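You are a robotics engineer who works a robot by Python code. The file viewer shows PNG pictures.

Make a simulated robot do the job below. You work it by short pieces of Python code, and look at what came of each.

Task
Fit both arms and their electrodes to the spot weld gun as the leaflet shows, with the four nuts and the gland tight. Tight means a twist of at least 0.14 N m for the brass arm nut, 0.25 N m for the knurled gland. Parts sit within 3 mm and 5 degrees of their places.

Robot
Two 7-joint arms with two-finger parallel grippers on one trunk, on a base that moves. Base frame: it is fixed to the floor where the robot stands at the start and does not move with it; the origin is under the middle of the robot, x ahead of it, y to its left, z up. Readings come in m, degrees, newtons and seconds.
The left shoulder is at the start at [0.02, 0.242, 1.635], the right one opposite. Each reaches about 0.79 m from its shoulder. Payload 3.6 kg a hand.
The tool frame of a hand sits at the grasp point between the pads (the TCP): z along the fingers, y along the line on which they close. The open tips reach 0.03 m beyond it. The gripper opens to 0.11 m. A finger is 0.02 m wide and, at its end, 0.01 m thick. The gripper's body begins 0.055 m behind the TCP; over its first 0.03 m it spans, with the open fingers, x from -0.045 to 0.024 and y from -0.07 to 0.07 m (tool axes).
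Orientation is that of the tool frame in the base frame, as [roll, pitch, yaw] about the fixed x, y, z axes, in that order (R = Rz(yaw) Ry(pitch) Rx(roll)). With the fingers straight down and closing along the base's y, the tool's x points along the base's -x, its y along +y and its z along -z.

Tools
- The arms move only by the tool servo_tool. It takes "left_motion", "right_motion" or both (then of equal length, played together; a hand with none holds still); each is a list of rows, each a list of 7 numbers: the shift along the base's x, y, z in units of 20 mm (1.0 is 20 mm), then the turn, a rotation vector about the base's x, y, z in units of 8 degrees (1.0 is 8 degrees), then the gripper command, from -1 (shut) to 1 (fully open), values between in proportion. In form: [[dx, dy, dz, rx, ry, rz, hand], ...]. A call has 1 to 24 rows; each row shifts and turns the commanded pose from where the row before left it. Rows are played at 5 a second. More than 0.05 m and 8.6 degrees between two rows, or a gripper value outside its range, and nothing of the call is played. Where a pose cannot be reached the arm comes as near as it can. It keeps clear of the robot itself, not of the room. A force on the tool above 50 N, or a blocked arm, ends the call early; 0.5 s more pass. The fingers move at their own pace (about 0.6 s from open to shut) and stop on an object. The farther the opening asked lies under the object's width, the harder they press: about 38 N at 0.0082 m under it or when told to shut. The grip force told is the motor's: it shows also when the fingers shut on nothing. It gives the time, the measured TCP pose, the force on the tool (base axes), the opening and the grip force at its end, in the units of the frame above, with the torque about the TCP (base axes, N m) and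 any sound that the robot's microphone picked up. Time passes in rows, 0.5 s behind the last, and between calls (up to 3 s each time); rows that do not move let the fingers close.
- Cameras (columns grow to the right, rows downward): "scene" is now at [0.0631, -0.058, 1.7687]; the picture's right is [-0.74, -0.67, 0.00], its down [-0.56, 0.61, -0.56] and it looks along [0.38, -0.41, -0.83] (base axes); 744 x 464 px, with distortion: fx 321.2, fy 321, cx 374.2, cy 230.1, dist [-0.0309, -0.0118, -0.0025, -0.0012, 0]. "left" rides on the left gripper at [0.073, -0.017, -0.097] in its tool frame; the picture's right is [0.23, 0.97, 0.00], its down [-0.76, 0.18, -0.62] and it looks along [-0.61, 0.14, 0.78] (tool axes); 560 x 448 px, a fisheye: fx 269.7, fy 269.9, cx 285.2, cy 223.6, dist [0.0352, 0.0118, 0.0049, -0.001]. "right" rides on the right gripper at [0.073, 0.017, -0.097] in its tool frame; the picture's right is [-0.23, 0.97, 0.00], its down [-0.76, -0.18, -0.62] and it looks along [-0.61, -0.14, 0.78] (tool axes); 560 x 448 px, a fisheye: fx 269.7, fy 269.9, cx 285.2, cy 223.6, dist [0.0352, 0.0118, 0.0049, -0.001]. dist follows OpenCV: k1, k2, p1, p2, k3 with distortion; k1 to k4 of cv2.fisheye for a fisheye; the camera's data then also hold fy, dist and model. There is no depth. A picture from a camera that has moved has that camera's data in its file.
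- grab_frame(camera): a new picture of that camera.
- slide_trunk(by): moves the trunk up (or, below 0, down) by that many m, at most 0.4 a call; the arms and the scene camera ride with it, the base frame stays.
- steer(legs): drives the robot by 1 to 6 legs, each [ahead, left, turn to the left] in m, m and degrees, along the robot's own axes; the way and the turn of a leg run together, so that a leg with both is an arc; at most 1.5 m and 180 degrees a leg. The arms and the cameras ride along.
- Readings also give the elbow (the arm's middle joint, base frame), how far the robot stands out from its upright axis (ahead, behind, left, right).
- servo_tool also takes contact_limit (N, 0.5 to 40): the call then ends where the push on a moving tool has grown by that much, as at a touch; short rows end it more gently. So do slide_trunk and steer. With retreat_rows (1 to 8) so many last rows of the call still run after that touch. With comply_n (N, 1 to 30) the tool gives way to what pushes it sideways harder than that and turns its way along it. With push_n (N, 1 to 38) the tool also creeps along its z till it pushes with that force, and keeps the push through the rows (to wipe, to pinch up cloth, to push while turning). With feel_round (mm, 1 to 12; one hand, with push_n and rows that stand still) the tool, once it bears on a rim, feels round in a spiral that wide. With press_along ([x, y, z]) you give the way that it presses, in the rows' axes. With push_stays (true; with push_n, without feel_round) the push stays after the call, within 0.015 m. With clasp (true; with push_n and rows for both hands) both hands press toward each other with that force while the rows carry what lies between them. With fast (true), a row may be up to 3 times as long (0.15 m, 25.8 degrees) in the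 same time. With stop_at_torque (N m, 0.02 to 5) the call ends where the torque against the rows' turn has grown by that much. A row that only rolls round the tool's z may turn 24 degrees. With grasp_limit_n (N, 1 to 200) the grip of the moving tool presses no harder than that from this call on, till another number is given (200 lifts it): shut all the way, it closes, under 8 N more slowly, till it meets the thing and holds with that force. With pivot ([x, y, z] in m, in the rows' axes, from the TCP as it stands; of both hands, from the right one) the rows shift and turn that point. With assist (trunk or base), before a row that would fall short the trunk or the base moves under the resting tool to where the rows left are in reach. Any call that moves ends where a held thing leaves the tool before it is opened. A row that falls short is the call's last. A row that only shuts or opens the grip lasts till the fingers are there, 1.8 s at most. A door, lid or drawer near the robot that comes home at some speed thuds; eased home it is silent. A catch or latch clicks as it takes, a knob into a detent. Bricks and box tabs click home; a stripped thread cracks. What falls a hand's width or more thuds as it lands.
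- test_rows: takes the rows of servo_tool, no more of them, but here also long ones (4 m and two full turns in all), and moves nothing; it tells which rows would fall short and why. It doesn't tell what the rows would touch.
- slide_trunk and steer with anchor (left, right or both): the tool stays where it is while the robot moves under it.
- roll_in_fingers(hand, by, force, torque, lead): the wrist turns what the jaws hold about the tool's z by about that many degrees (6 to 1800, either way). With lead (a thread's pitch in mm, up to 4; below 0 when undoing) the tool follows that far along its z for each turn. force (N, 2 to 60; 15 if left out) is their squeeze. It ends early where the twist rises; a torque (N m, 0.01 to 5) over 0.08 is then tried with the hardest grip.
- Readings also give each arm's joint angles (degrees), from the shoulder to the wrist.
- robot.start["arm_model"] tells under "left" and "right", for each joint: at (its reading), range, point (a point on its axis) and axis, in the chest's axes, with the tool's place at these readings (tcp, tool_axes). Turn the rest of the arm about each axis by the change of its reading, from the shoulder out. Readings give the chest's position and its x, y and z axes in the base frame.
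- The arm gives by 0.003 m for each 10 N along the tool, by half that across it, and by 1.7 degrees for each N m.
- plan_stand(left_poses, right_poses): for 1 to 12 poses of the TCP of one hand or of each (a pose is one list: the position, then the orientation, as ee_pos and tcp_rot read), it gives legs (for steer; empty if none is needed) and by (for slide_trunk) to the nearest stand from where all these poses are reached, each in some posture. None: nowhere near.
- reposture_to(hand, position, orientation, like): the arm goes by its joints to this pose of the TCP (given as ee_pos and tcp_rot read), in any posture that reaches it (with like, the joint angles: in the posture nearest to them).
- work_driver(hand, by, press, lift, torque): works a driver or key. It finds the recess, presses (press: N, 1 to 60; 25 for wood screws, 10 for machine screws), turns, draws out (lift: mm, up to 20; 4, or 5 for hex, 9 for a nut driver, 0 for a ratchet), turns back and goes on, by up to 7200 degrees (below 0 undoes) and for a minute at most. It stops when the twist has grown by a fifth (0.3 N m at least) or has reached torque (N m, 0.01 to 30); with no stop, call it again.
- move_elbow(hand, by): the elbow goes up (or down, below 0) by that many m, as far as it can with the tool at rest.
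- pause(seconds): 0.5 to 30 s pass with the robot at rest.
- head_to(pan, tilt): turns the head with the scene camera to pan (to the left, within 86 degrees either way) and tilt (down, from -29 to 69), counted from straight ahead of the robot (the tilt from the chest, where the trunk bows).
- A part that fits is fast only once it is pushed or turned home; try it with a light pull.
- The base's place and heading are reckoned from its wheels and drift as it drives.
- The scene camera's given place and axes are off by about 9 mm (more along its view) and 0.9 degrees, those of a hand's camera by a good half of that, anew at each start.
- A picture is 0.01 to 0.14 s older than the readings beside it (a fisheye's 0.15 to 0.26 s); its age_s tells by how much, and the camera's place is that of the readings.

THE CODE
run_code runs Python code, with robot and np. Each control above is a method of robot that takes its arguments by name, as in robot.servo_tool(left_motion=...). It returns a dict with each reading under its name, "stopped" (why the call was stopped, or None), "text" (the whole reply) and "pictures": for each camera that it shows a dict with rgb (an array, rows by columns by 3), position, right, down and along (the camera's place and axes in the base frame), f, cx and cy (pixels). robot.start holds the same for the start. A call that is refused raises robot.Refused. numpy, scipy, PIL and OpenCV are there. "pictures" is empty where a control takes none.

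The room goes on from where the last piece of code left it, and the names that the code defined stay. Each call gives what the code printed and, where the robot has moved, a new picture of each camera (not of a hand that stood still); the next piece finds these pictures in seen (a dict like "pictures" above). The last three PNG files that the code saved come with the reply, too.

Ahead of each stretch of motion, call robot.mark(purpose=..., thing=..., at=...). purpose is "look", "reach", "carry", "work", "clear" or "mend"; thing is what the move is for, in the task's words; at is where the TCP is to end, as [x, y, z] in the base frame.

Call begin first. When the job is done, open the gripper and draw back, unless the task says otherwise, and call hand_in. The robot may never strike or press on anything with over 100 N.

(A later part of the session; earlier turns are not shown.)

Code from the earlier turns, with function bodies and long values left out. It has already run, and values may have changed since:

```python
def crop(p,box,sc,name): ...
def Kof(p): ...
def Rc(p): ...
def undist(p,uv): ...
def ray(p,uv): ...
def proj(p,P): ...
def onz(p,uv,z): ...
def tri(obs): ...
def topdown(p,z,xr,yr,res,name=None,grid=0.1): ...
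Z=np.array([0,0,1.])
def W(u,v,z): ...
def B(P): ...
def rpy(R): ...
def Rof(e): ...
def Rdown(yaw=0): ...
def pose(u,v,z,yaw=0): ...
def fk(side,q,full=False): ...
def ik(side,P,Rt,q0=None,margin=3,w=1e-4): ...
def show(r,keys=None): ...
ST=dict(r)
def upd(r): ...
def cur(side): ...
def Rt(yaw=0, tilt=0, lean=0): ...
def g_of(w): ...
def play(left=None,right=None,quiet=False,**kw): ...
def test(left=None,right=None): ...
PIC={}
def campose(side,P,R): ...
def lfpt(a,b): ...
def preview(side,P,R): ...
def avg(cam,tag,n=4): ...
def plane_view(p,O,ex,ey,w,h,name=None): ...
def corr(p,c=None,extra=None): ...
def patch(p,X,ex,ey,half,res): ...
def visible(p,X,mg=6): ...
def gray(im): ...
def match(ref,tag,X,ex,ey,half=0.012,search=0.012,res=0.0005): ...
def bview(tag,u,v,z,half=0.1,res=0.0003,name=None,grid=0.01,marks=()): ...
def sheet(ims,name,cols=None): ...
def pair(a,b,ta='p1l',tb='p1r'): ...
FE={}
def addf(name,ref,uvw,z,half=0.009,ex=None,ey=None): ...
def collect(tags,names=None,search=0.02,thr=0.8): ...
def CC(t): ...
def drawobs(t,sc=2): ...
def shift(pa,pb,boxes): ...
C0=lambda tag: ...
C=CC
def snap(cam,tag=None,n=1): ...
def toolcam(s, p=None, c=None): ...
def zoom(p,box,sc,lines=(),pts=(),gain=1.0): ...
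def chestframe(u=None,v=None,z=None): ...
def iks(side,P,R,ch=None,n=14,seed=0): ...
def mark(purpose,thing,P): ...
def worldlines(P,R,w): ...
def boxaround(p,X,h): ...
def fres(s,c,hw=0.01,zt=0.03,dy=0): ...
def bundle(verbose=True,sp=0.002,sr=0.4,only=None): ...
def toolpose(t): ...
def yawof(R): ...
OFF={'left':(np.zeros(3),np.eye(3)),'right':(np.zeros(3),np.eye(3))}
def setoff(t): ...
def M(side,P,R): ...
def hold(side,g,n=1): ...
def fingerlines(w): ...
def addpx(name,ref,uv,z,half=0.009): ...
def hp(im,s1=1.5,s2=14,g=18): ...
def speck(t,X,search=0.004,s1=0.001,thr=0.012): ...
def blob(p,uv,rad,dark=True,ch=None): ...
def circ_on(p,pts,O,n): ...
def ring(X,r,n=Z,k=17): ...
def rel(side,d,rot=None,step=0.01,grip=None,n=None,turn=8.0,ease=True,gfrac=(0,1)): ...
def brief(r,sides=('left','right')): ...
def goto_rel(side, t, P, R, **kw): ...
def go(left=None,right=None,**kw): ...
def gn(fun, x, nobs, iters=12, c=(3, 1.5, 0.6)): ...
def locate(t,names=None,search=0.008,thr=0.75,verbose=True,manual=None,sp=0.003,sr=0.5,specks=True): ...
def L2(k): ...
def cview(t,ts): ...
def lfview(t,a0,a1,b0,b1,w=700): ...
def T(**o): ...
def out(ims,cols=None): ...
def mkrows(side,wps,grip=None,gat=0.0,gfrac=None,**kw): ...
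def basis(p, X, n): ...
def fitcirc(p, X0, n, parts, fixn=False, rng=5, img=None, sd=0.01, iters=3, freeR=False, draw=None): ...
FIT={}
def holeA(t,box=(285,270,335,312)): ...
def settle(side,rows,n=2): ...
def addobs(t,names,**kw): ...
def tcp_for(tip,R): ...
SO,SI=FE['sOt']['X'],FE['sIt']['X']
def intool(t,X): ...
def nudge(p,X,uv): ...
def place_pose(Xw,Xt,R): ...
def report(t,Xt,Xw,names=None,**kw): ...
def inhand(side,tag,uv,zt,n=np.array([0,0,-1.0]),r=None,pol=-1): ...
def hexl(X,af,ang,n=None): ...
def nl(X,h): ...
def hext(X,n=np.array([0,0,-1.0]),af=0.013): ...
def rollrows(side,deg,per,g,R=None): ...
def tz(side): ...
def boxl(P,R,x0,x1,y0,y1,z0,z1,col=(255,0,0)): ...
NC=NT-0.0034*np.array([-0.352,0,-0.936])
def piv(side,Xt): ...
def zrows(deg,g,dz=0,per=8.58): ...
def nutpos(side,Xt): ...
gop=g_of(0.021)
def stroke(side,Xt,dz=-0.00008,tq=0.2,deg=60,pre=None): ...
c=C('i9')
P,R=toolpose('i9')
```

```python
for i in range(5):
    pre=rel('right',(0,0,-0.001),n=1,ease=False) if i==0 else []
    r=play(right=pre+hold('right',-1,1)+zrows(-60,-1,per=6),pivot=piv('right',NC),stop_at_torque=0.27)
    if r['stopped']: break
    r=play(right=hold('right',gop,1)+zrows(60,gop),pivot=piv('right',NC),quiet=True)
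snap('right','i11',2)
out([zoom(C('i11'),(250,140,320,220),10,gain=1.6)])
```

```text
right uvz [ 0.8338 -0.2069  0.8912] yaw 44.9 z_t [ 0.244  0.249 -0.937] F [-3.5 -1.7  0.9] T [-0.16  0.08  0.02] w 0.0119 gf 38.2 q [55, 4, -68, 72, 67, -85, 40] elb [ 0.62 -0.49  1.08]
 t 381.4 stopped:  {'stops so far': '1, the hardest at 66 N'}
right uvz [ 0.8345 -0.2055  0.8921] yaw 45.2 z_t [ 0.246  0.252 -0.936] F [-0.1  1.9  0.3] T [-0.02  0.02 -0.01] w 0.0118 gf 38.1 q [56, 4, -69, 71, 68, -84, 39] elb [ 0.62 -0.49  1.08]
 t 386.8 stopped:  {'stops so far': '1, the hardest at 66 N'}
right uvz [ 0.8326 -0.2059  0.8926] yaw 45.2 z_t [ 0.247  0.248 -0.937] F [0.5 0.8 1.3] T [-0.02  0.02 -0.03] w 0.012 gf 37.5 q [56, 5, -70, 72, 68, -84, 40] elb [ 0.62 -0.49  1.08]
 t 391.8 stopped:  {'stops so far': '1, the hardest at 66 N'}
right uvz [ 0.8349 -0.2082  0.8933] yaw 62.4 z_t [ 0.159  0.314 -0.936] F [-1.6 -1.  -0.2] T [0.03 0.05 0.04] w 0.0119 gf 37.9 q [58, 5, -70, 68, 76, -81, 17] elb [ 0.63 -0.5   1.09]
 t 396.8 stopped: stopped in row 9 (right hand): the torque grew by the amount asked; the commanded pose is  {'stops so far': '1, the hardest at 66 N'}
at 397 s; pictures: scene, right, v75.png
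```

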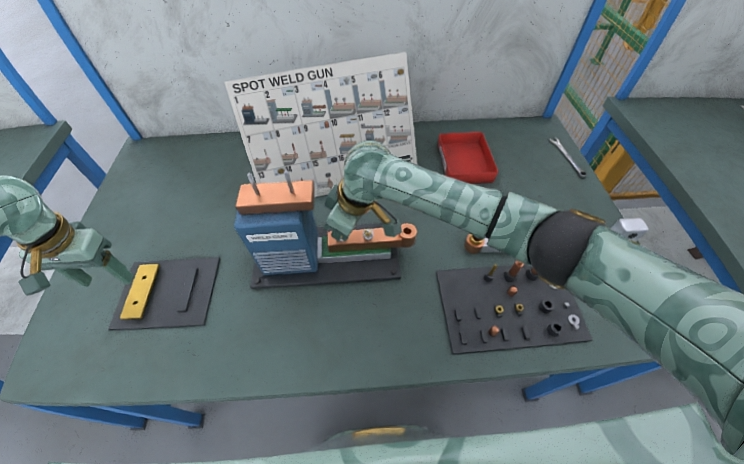

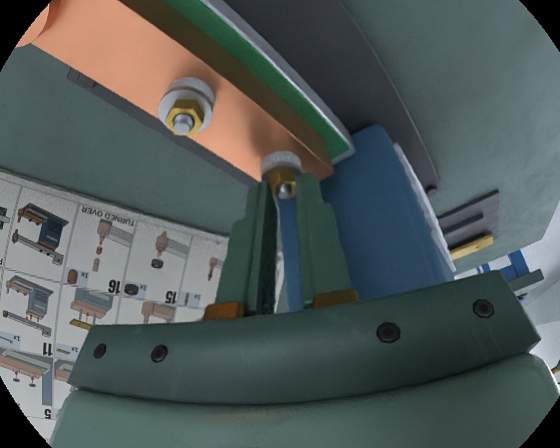

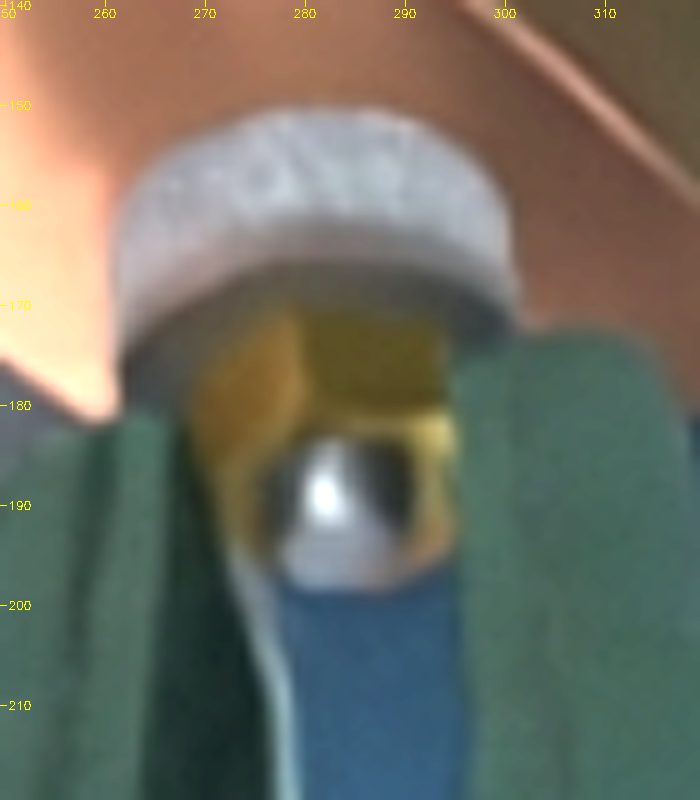

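```python
r=play(right=zrows(-14,-1,per=1),pivot=piv('right',NC),stop_at_torque=0.3); print(r['stopped'])
```

```text
right uvz [ 0.8344 -0.2082  0.8933] yaw 58.2 z_t [ 0.182  0.303 -0.935] F [-1.2 -0.7  0.3] T [-0.01  0.04  0.19] w 0.0121 gf 37.6 q [58, 6, -70, 69, 74, -81, 23] elb [ 0.63 -0.5   1.09]
 t 398.9 stopped: stopped in row 7 (right hand): the torque grew by the amount asked; the commanded pose is  {'stops so far': '1, the hardest at 66 N'}
stopped in row 7 (right hand): the torque grew by the amount asked; the commanded pose is now the measured one
at 399 s; pictures: scene, right
```

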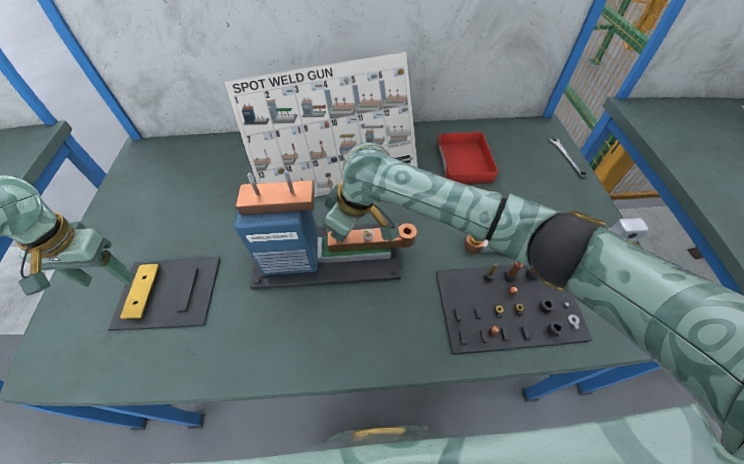

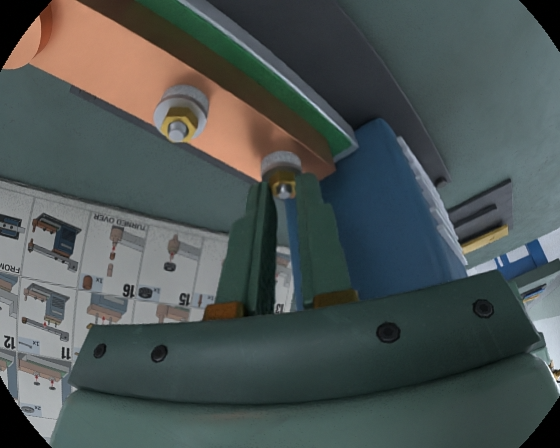

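```python
print({k:B(FE[k]['X']).round(3).tolist() for k in FE if k[0]=='L'}); print(FE['L00']['ex'],FE['L00']['ey'])
out([zoom(C('h1'),(60,230,200,340),6,gain=1.2),zoom(C('f3'),(40,170,220,350),5,gain=1.2),zoom(C('f0s'),(470,240,570,310),8),zoom(C('i2'),(110,220,250,330),6,gain=1.2)],2)
```

```text
{'L00': [1.011, -0.039, 0.818], 'L01': [1.047, -0.032, 0.882], 'L02': [1.082, -0.025, 0.946], 'L03': [1.495, 0.269, 0.839], 'L10': [1.024, -0.095, 0.817], 'L11': [1.059, -0.088, 0.882], 'L12': [1.095, -0.081, 0.945], 'L20': [1.036, -0.151, 0.818], 'L21': [1.072, -0.144, 0.881], 'L22': [1.107, -0.138, 0.945], 'L23': [1.144, -0.13, 1.01], 'L30': [1.049, -0.207, 0.817], 'L31': [1.084, -0.201, 0.881], 'L32': [1.119, -0.194, 0.945], 'L33': [1.156, -0.188, 1.009], 'L40': [1.061, -0.263, 0.817], 'L41': [1.096, -0.257, 0.881], 'L42': [1.132, -0.251, 0.945], 'L43': [1.169, -0.244, 1.009], 'L50': [1.072, -0.319, 0.817], 'L51': [1.108, -0.313, 0.881], 'L52': [1.144, -0.307, 0.945], 'L53': [1.181, -0.301, 1.009], 'L60': [1.084, -0.375, 0.817], 'L61': [1.12, -0.37, 0.881], 'L62': [1.157, -0.364, 0.944], 'L63': [1.195, -0.358, 1.008]}
[-0.1326 -0.9912  0.    ] [-0.4605  0.0771 -0.8843]
at 399 s; pictures: v76.png
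```

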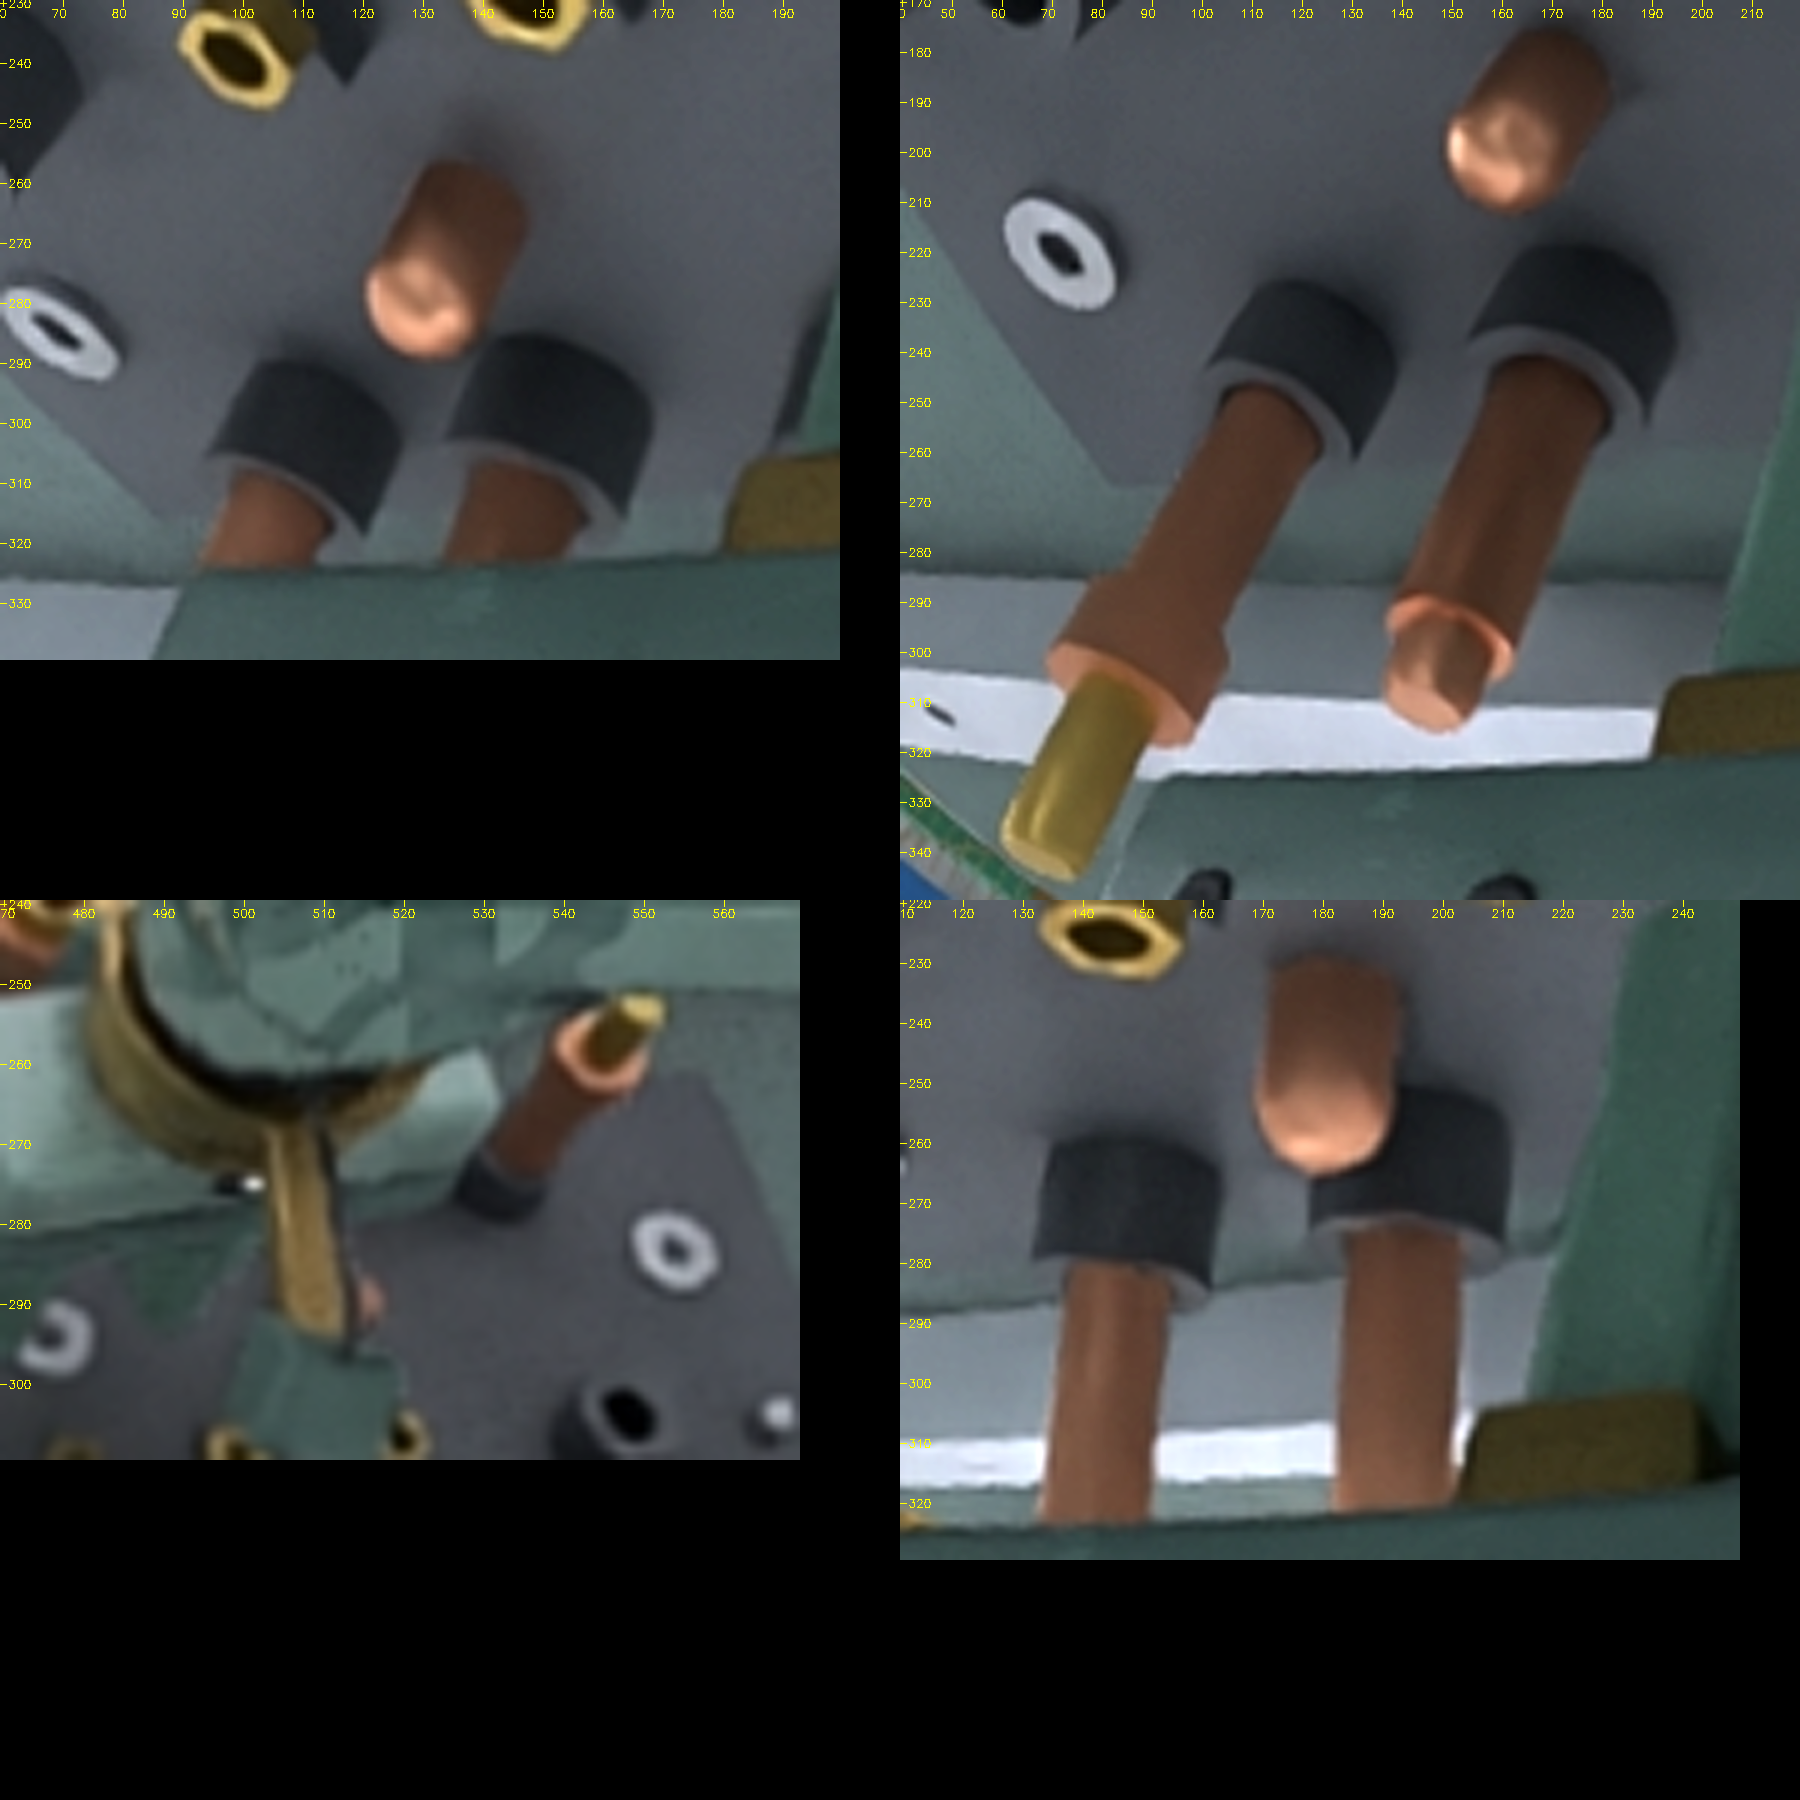

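```python
ex,ey=FE['L21']['ex'],FE['L21']['ey']
def panel(i,j): return (FE[f'L{i}{j}']['X']+FE[f'L{i+1}{j}']['X']+FE[f'L{i}{j+1}']['X']+FE[f'L{i+1}{j+1}']['X'])/4
def bestpics(X,k=1):
    sc=[]
    for t in PIC:
        c=C(t); d=X-c['position']; 
        if d@c['along']<0.02: continue
        uv=proj(c,X); 
        if PIC[t]['cam']=='scene': continue
        if not(15<uv[0]<545 and 15<uv[1]<430) or np.hypot(uv[0]-285,uv[1]-224)>300: continue
        if uv[1]>300-0.1*(uv[0]-280) and 70<uv[0]<540: continue
        if 190<uv[0]<370 and uv[1]>165: continue
        a=proj(c,X+ex*0.01)-uv; b=proj(c,X+ey*0.01)-uv
        sc.append((abs(a[0]*b[1]-a[1]*b[0]),t))
    return [t for _,t in sorted(sc)[::-1][:k]]
ims=[]
for (i,j) in [(0,1),(1,1),(2,1),(1,0),(2,0),(3,0)]:
    X=panel(i,j); t=bestpics(X)[0]; print(i,j,t)
    ims.append(np.clip(patch(C(t),X,ex,ey,0.04,0.00013)*1.2,0,255).astype(np.uint8))
out(ims,3)
```

```text
0 1 p5r
1 1 p5r
2 1 p5r
1 0 p5r
2 0 p5r
3 0 p5r
at 399 s; pictures: v77.png
```

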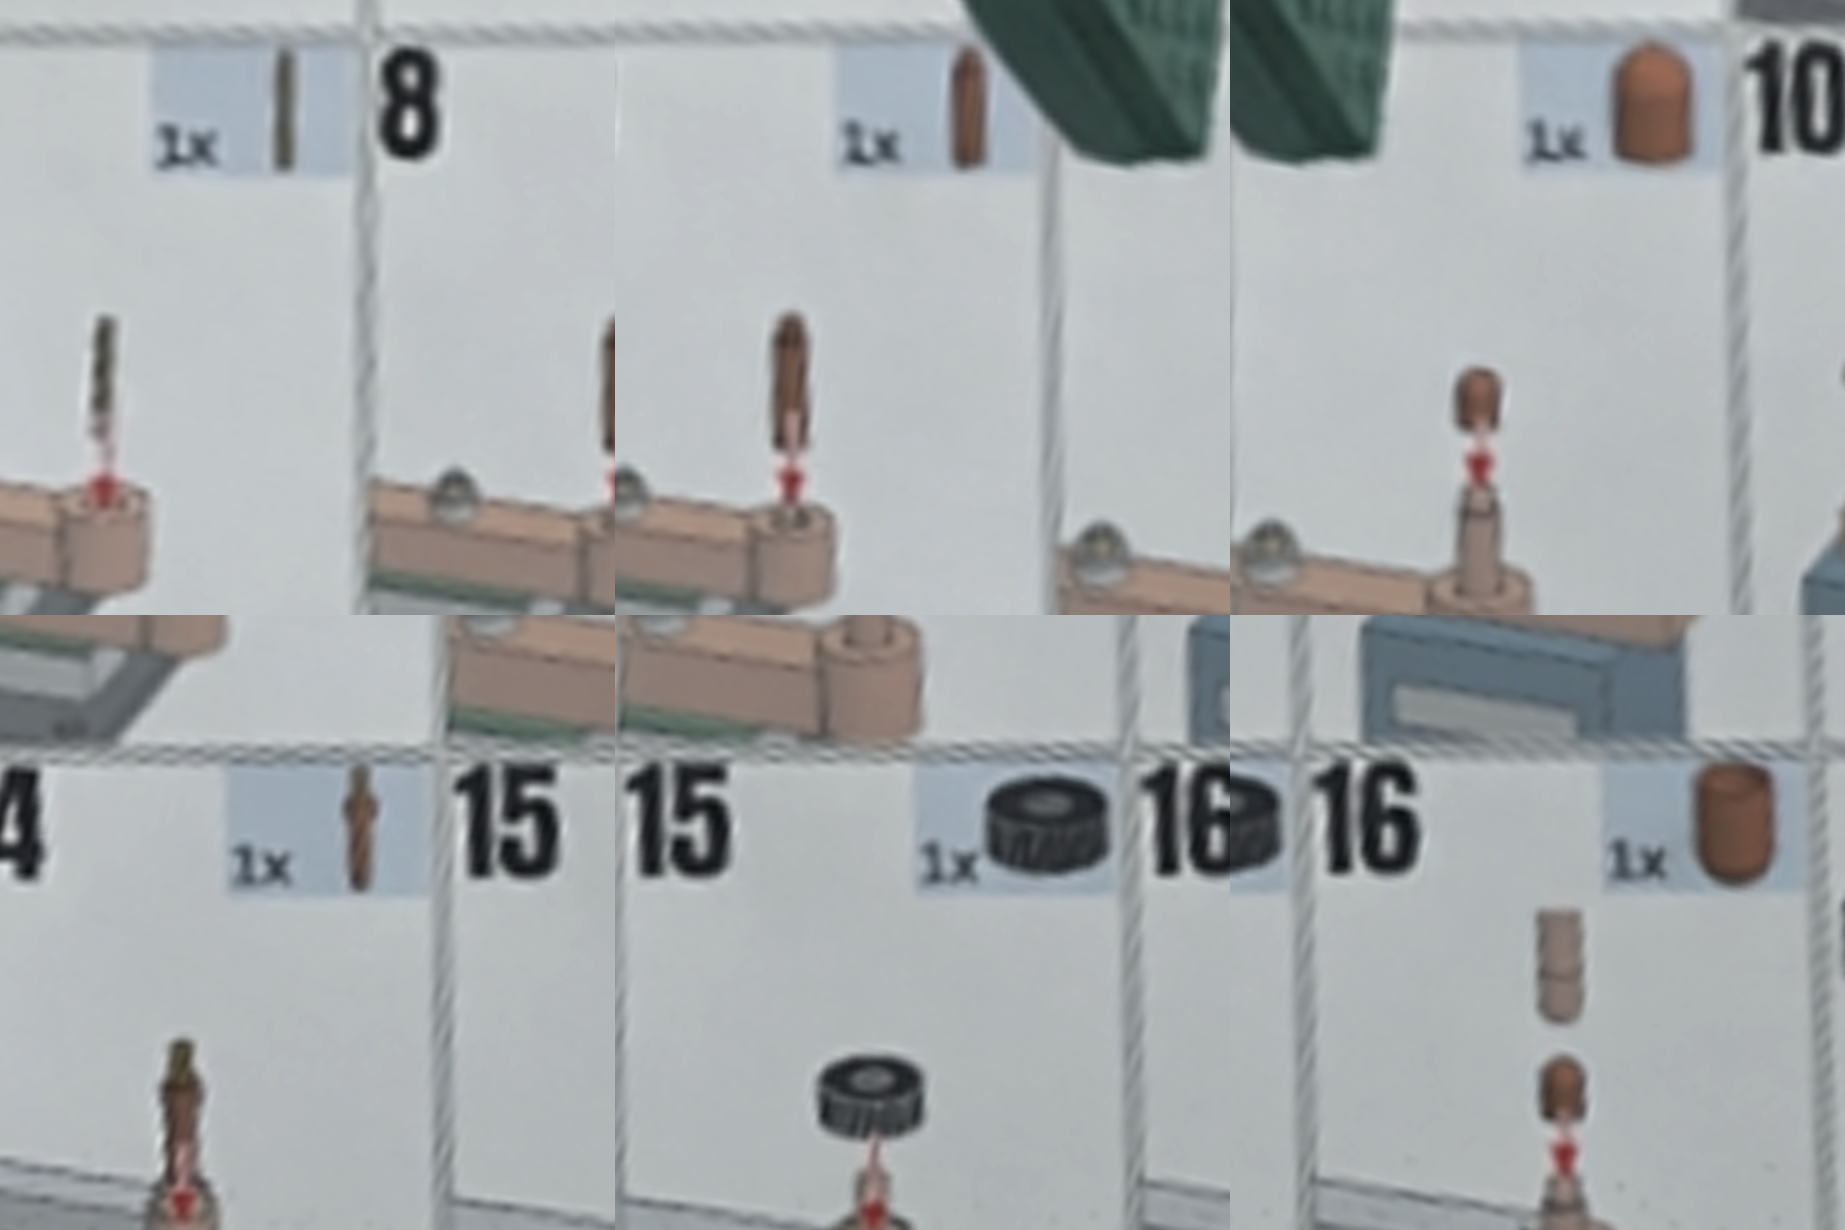

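```python
p,R=cur('right')
mark('clear','brass arm nut',p+W(0,-0.01,0.03))
play(right=hold('right',g_of(0.028),1),quiet=True,grasp_limit_n=30)
Rw=Rt(90,0); Xtube=W(0.746,-0.516,0.845); Ph=Xtube+[0,0,0.028+0.012]
rows=mkrows('right',[(p+W(-0.005,-0.01,0.03),R),(W(0.82,-0.28,0.935),Rt(70,14)),(W(0.755,-0.49,0.915),Rt(88,1)),(Ph,Rw)],step=0.035)
mark('reach','brass tube',Ph)
r=go(right=settle('right',rows))
snap('right','j0',2); snap('scene','j0s',2)
OFF['right']=(W(-0.001,0.0005,-0.001),np.eye(3))
MATF=['w3','w4','n3','n4','mat1','mat2','hold','upB']
locate('j0',MATF)
out([zoom(C('j0'),(200,40,380,240),5,[ring(Xtube,0.004),ring(W(0.746,-0.516,0.805),0.004),ring(W(0.746,-0.565,0.854),0.005)]),zoom(C('j0s'),(310,205,430,275),7)])
```

```text
right uvz [ 0.7461 -0.5152  0.886 ] yaw 89.9 z_t [ 0.002  0.003 -1.   ] F [-0.3  0.4  0.4] T [-0.02  0.02  0.01] w 0.0281 gf 0.1 q [52, 50, -70, 102, 92, -98, -10] elb [ 0.54 -0.71  1.13]
 t 402.3 stopped:  {'left_mean force': [-0.25, 0.01, 0.41], 'right_mean force': [0.55, -0.36, -0.72], 'stops so far': '1, the hardest at 66 N'}
j0 2 {'n3': 0.0, 'mat1': 0.0}
off right [-1.9 -0.9  0.7] [ 0.17 -0.16 -0.  ]
at 402 s; pictures: scene, right, v78.png
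```

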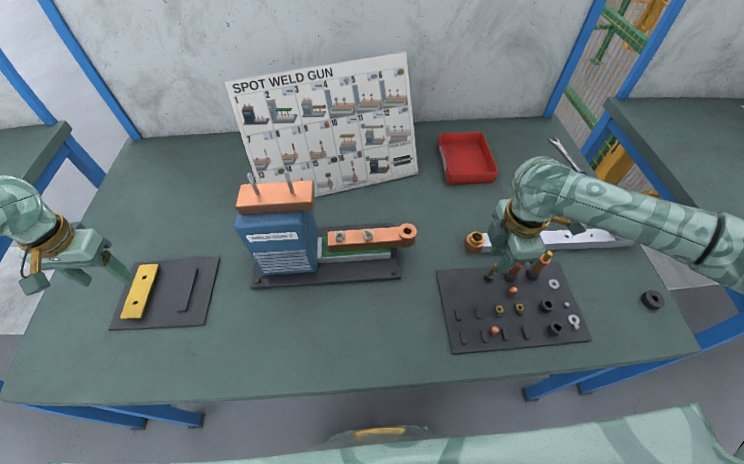

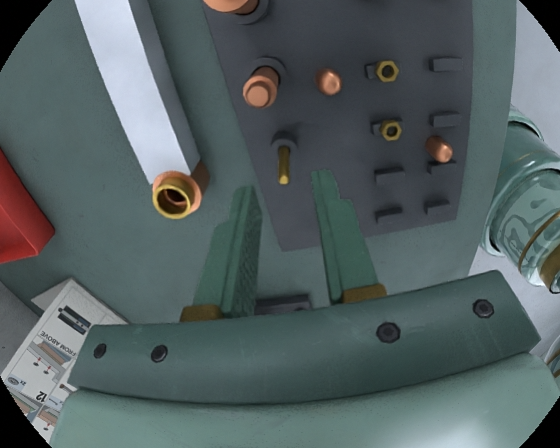

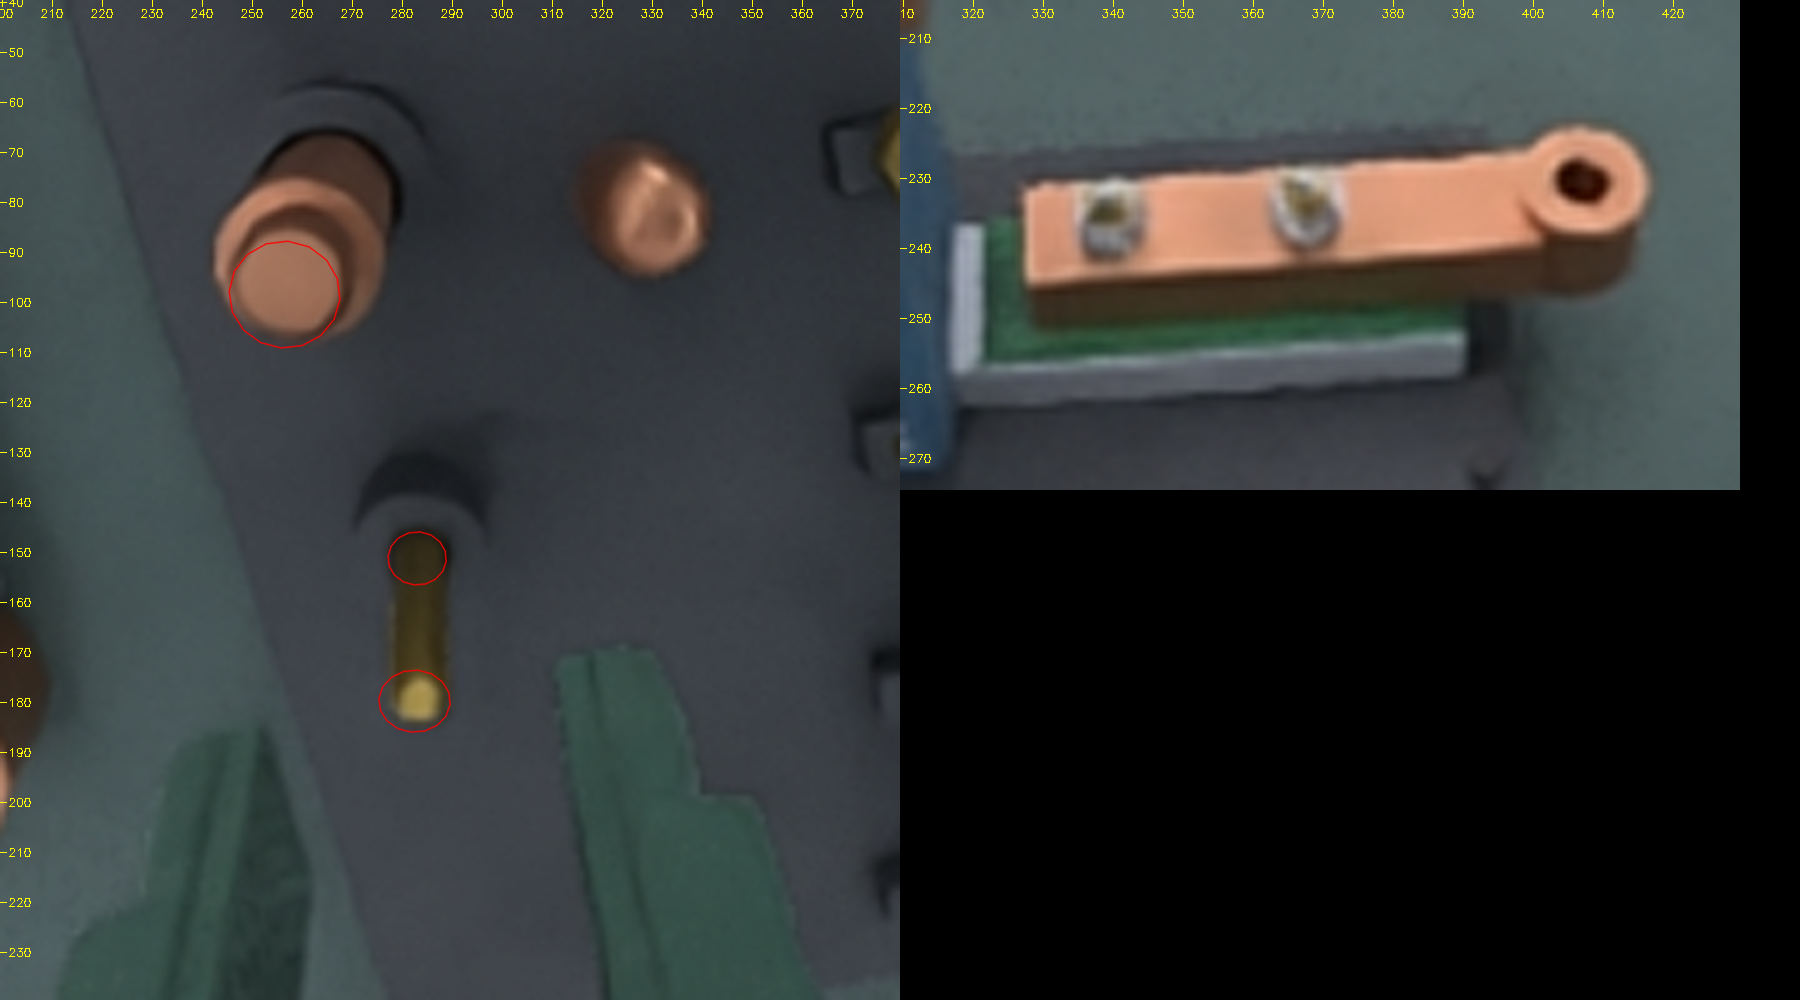

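```python
Xtube=onz(C('j0'),np.array([283.3,179.3]),0.845); Xb=onz(C('j0'),np.array([283.8,150.5]),0.805); print(B(Xtube),B(Xb))
Pg=Xtube+[0,0,0.016]; mark('reach','brass tube',Pg)
rows=goto_rel('right','j0',Pg,Rw,step=0.007)
r=go(right=settle('right',rows),contact_limit=4)
snap('right','j1',2); locate('j1',MATF)
out([zoom(C('j1'),(200,40,380,240),5,[ring(Xtube,0.0024),ring(Xb,0.0035),ring(W(0.746,-0.565,0.854),0.005)],gain=1.4),zoom(C('j0'),(130,150,230,240),8,[ring(FE['hold']['X'],0.0115)])])
print(intool('j1',Xtube),intool('j1',Xb))
```

```text
[ 0.7454 -0.5162  0.845 ] [ 0.7453 -0.5164  0.805 ]
right uvz [ 0.748  -0.5146  0.8599] yaw 89.8 z_t [-0.002 -0.003 -1.   ] F [-0.2 -0.2  0.3] T [ 0.    0.02 -0.03] w 0.0281 gf 0.1 q [50, 48, -71, 98, 88, -95, -13] elb [ 0.54 -0.71  1.12]
 t 404.0 stopped:  {'left_mean force': [-0.57, -0.41, 0.14], 'right_mean force': [-0.18, -0.21, 0.0], 'stops so far': '1, the hardest at 66 N'}
j1 2 {'n3': 0.0, 'mat1': 0.0}
off right [-2.2 -0.4 -1.6] [ 0.08 -0.26  0.07]
[0.0012 0.0004 0.0133] [0.0013 0.0006 0.0533]
at 404 s; pictures: scene, right, v79.png
```

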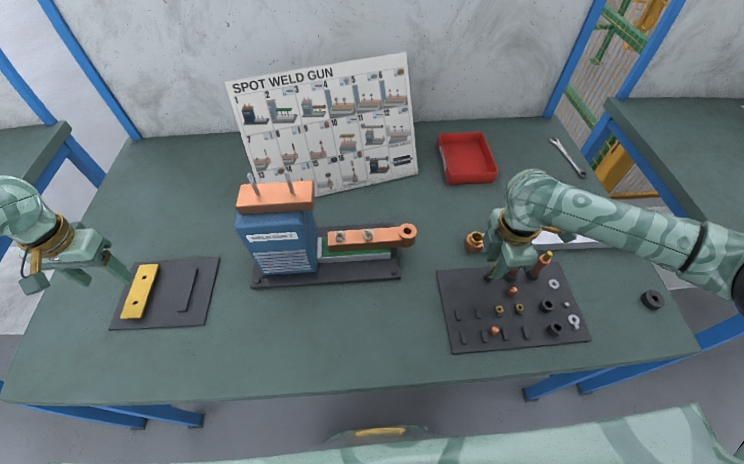

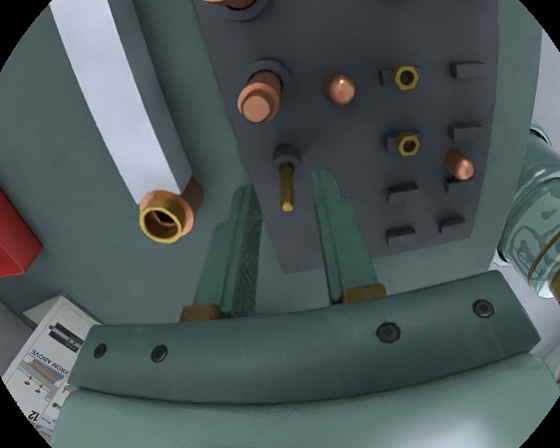

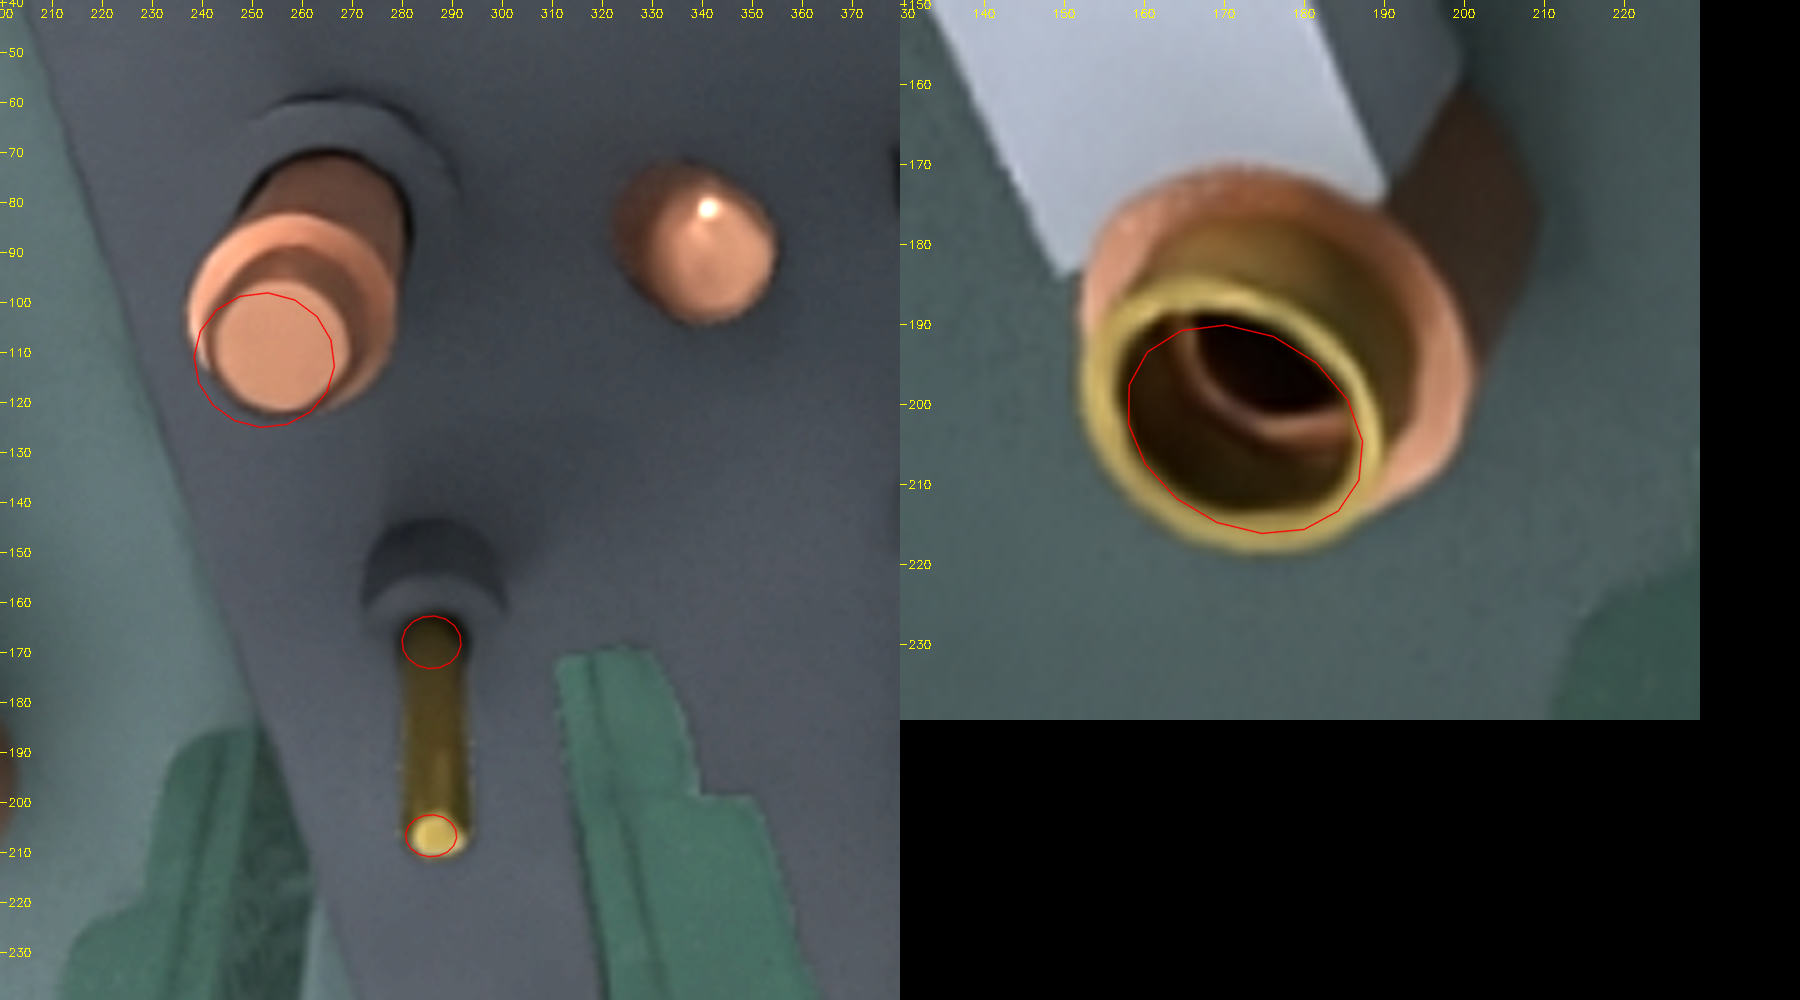

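```python
r=play(right=rel('right',(-0.001,-0.0008,0),n=1,ease=False)+hold('right',g_of(0.014),1)+hold('right',-1,1),grasp_limit_n=20)
snap('right','j2',2)
assert 0.004<ST['right_grip_width']<0.009
p,R=cur('right'); mark('carry','brass tube',p+[0,0,0.03])
r=go(right=settle('right',rel('right',(0,0,0.03),step=0.005,ease=False)),contact_limit=8)
snap('right','j3',2); snap('scene','j3s',2)
out([zoom(C('j2'),(255,130,320,230),8,gain=1.6),zoom(C('j3'),(255,130,320,230),8,gain=1.6),zoom(C('j3s'),(470,225,530,295),11,gain=1.3)],3)
```

```text
right uvz [ 0.7453 -0.5161  0.8588] yaw 89.8 z_t [-0.004 -0.003 -1.   ] F [ 1.1 -0.3  0.6] T [0.02 0.02 0.02] w 0.006 gf 20.4 q [50, 48, -71, 98, 88, -95, -13] elb [ 0.54 -0.71  1.12]
 t 406.2 stopped:  {'left_mean force': [-0.09, -0.05, 0.07], 'right_mean force': [0.0, -0.12, 0.73], 'stops so far': '1, the hardest at 66 N'}
right uvz [ 0.7455 -0.5172  0.8897] yaw 89.8 z_t [-0.004 -0.005 -1.   ] F [-0.3 -0.4 -0.4] T [ 0.02 -0.02 -0.01] w 0.006 gf 20.1 q [53, 50, -70, 102, 92, -99, -10] elb [ 0.54 -0.72  1.13]
 t 408.0 stopped:  {'left_mean force': [-0.53, -0.18, 0.03], 'right_mean force': [-0.13, 0.17, 0.12], 'stops so far': '1, the hardest at 66 N'}
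at 408 s; pictures: scene, right, v80.png
```

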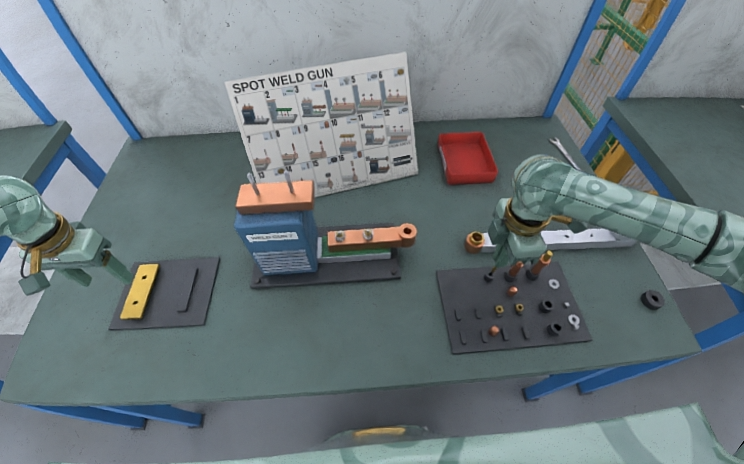

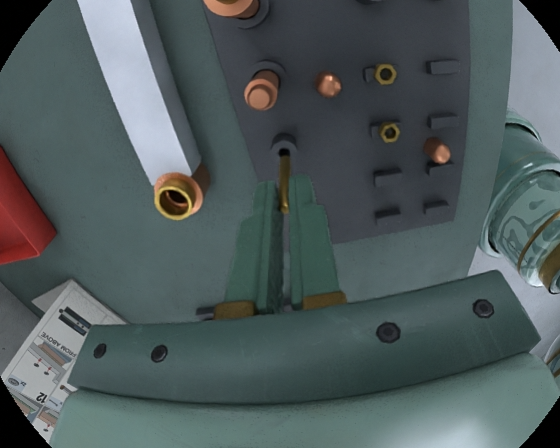

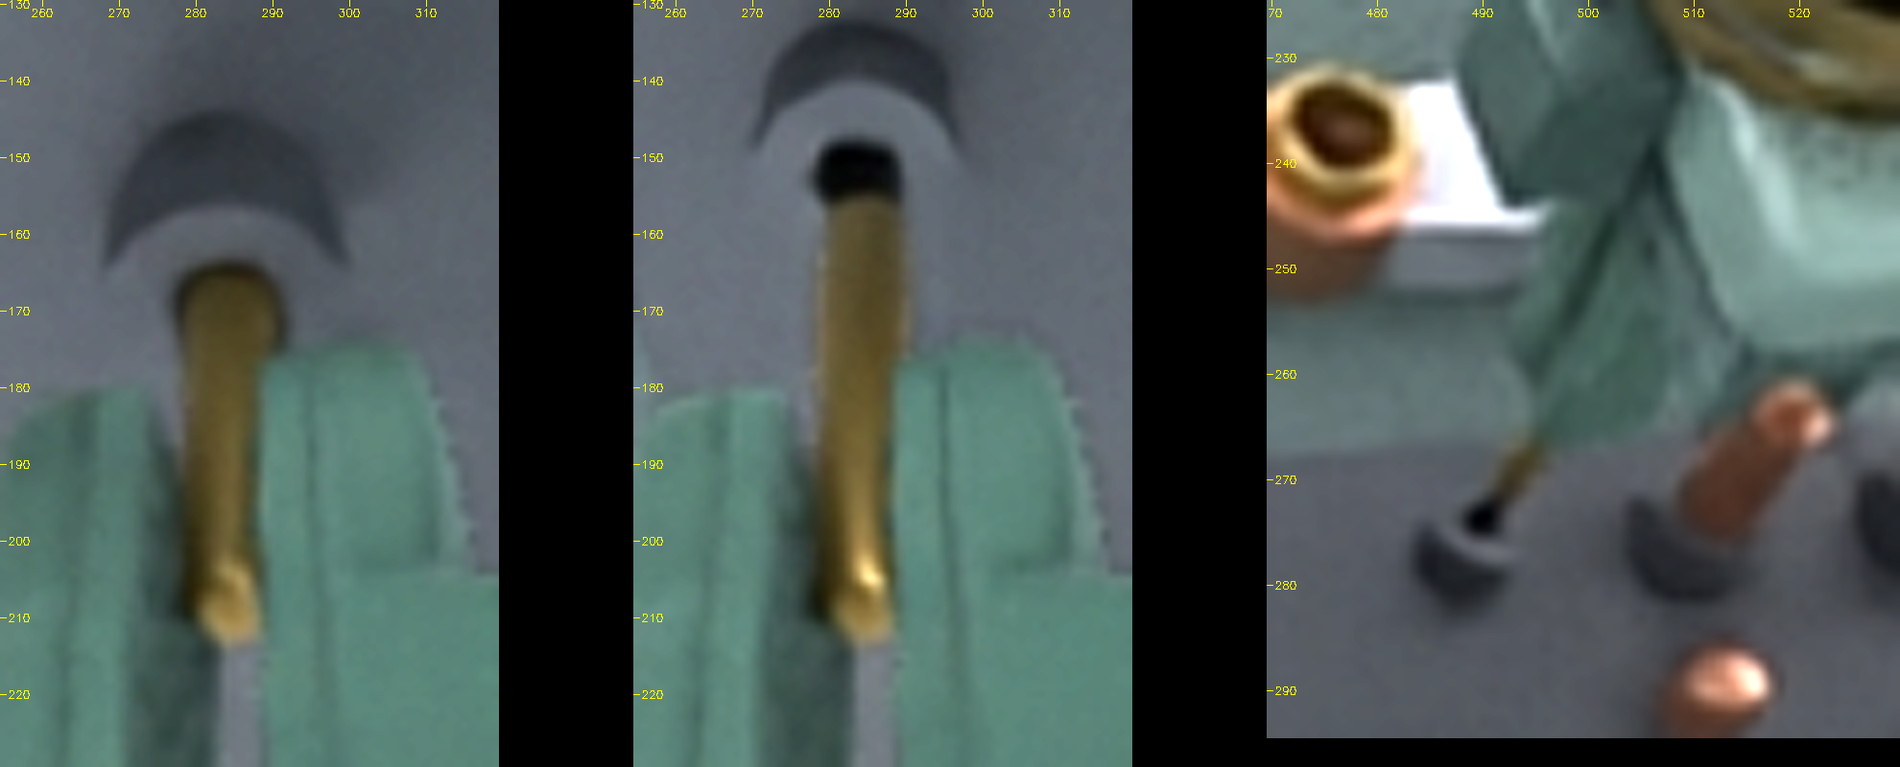

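```python
tc=toolcam('right',PIC['j3'])
TT=inhand('right','j3',(284.8,209.5),0.0125); d=ray(tc,np.array([284.3,158.3])); TB=tc['position']+d*((TT[0]-tc['position'][0])/d[0]); print(TT,TB)
ims=[]
locate('h8',None,sp=0.0015,sr=0.3)
EYE=W(0.836,-0.347,0.858)
for t in ['f4','f5','h3','h4','h5','h9']:
    if t=='h9': locate('h9',None,sp=0.0015,sr=0.3)
    c=C(t); X=fitcirc(c,EYE,Z,[(0.0086,0,0,359,-1)],fixn=True,rng=4,freeR=True); print(t,B(X),FIT['dR'],np.abs(FIT['res']).mean())
    uv=proj(c,X).astype(int); x0=max(uv[0]-50,0); y0=max(uv[1]-45,0)
    ims.append(zoom(c,(x0,y0,x0+100,y0+90),6,FIT['lines']+[(ring(X-[0,0,0.022],0.0045),(0,255,0)),(ring(X,0.017),(0,255,0))],gain=1.2))
out(ims,3)
```

```text
[ 0.0003 -0.0003  0.0125] [ 0.0003 -0.0005  0.07  ]
h8 1 {'scF': 0.1}
off right [-1.9 -2.6 -3.6] [-0.22 -0.46  0.02]
f4 [ 0.8364 -0.3452  0.858 ] 0.0001260937975562254 0.6080981436312539
f5 [ 0.8363 -0.3456  0.858 ] 2.473854851268012e-05 0.5964320692764871
h3 [ 0.8364 -0.3455  0.858 ] 4.81908864992849e-05 0.5891251461503194
h4 [ 0.8365 -0.3453  0.858 ] -0.0001123713311080282 0.5648855272633816
h5 [ 0.8364 -0.3453  0.858 ] -0.0001062054562284597 0.48367163113693973
h9 5 {'L50': 0.0, 'L51': 0.1, 'L52': 0.1, 'scF': 0.3, 'k1': 0.2}
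off right [-1.2 -0.6 -2.2] [ 0.13 -0.26  0.13]
h9 [ 0.8357 -0.3453  0.858 ] -0.00025198780434539824 0.48426941984920924
at 408 s; pictures: v81.png
```

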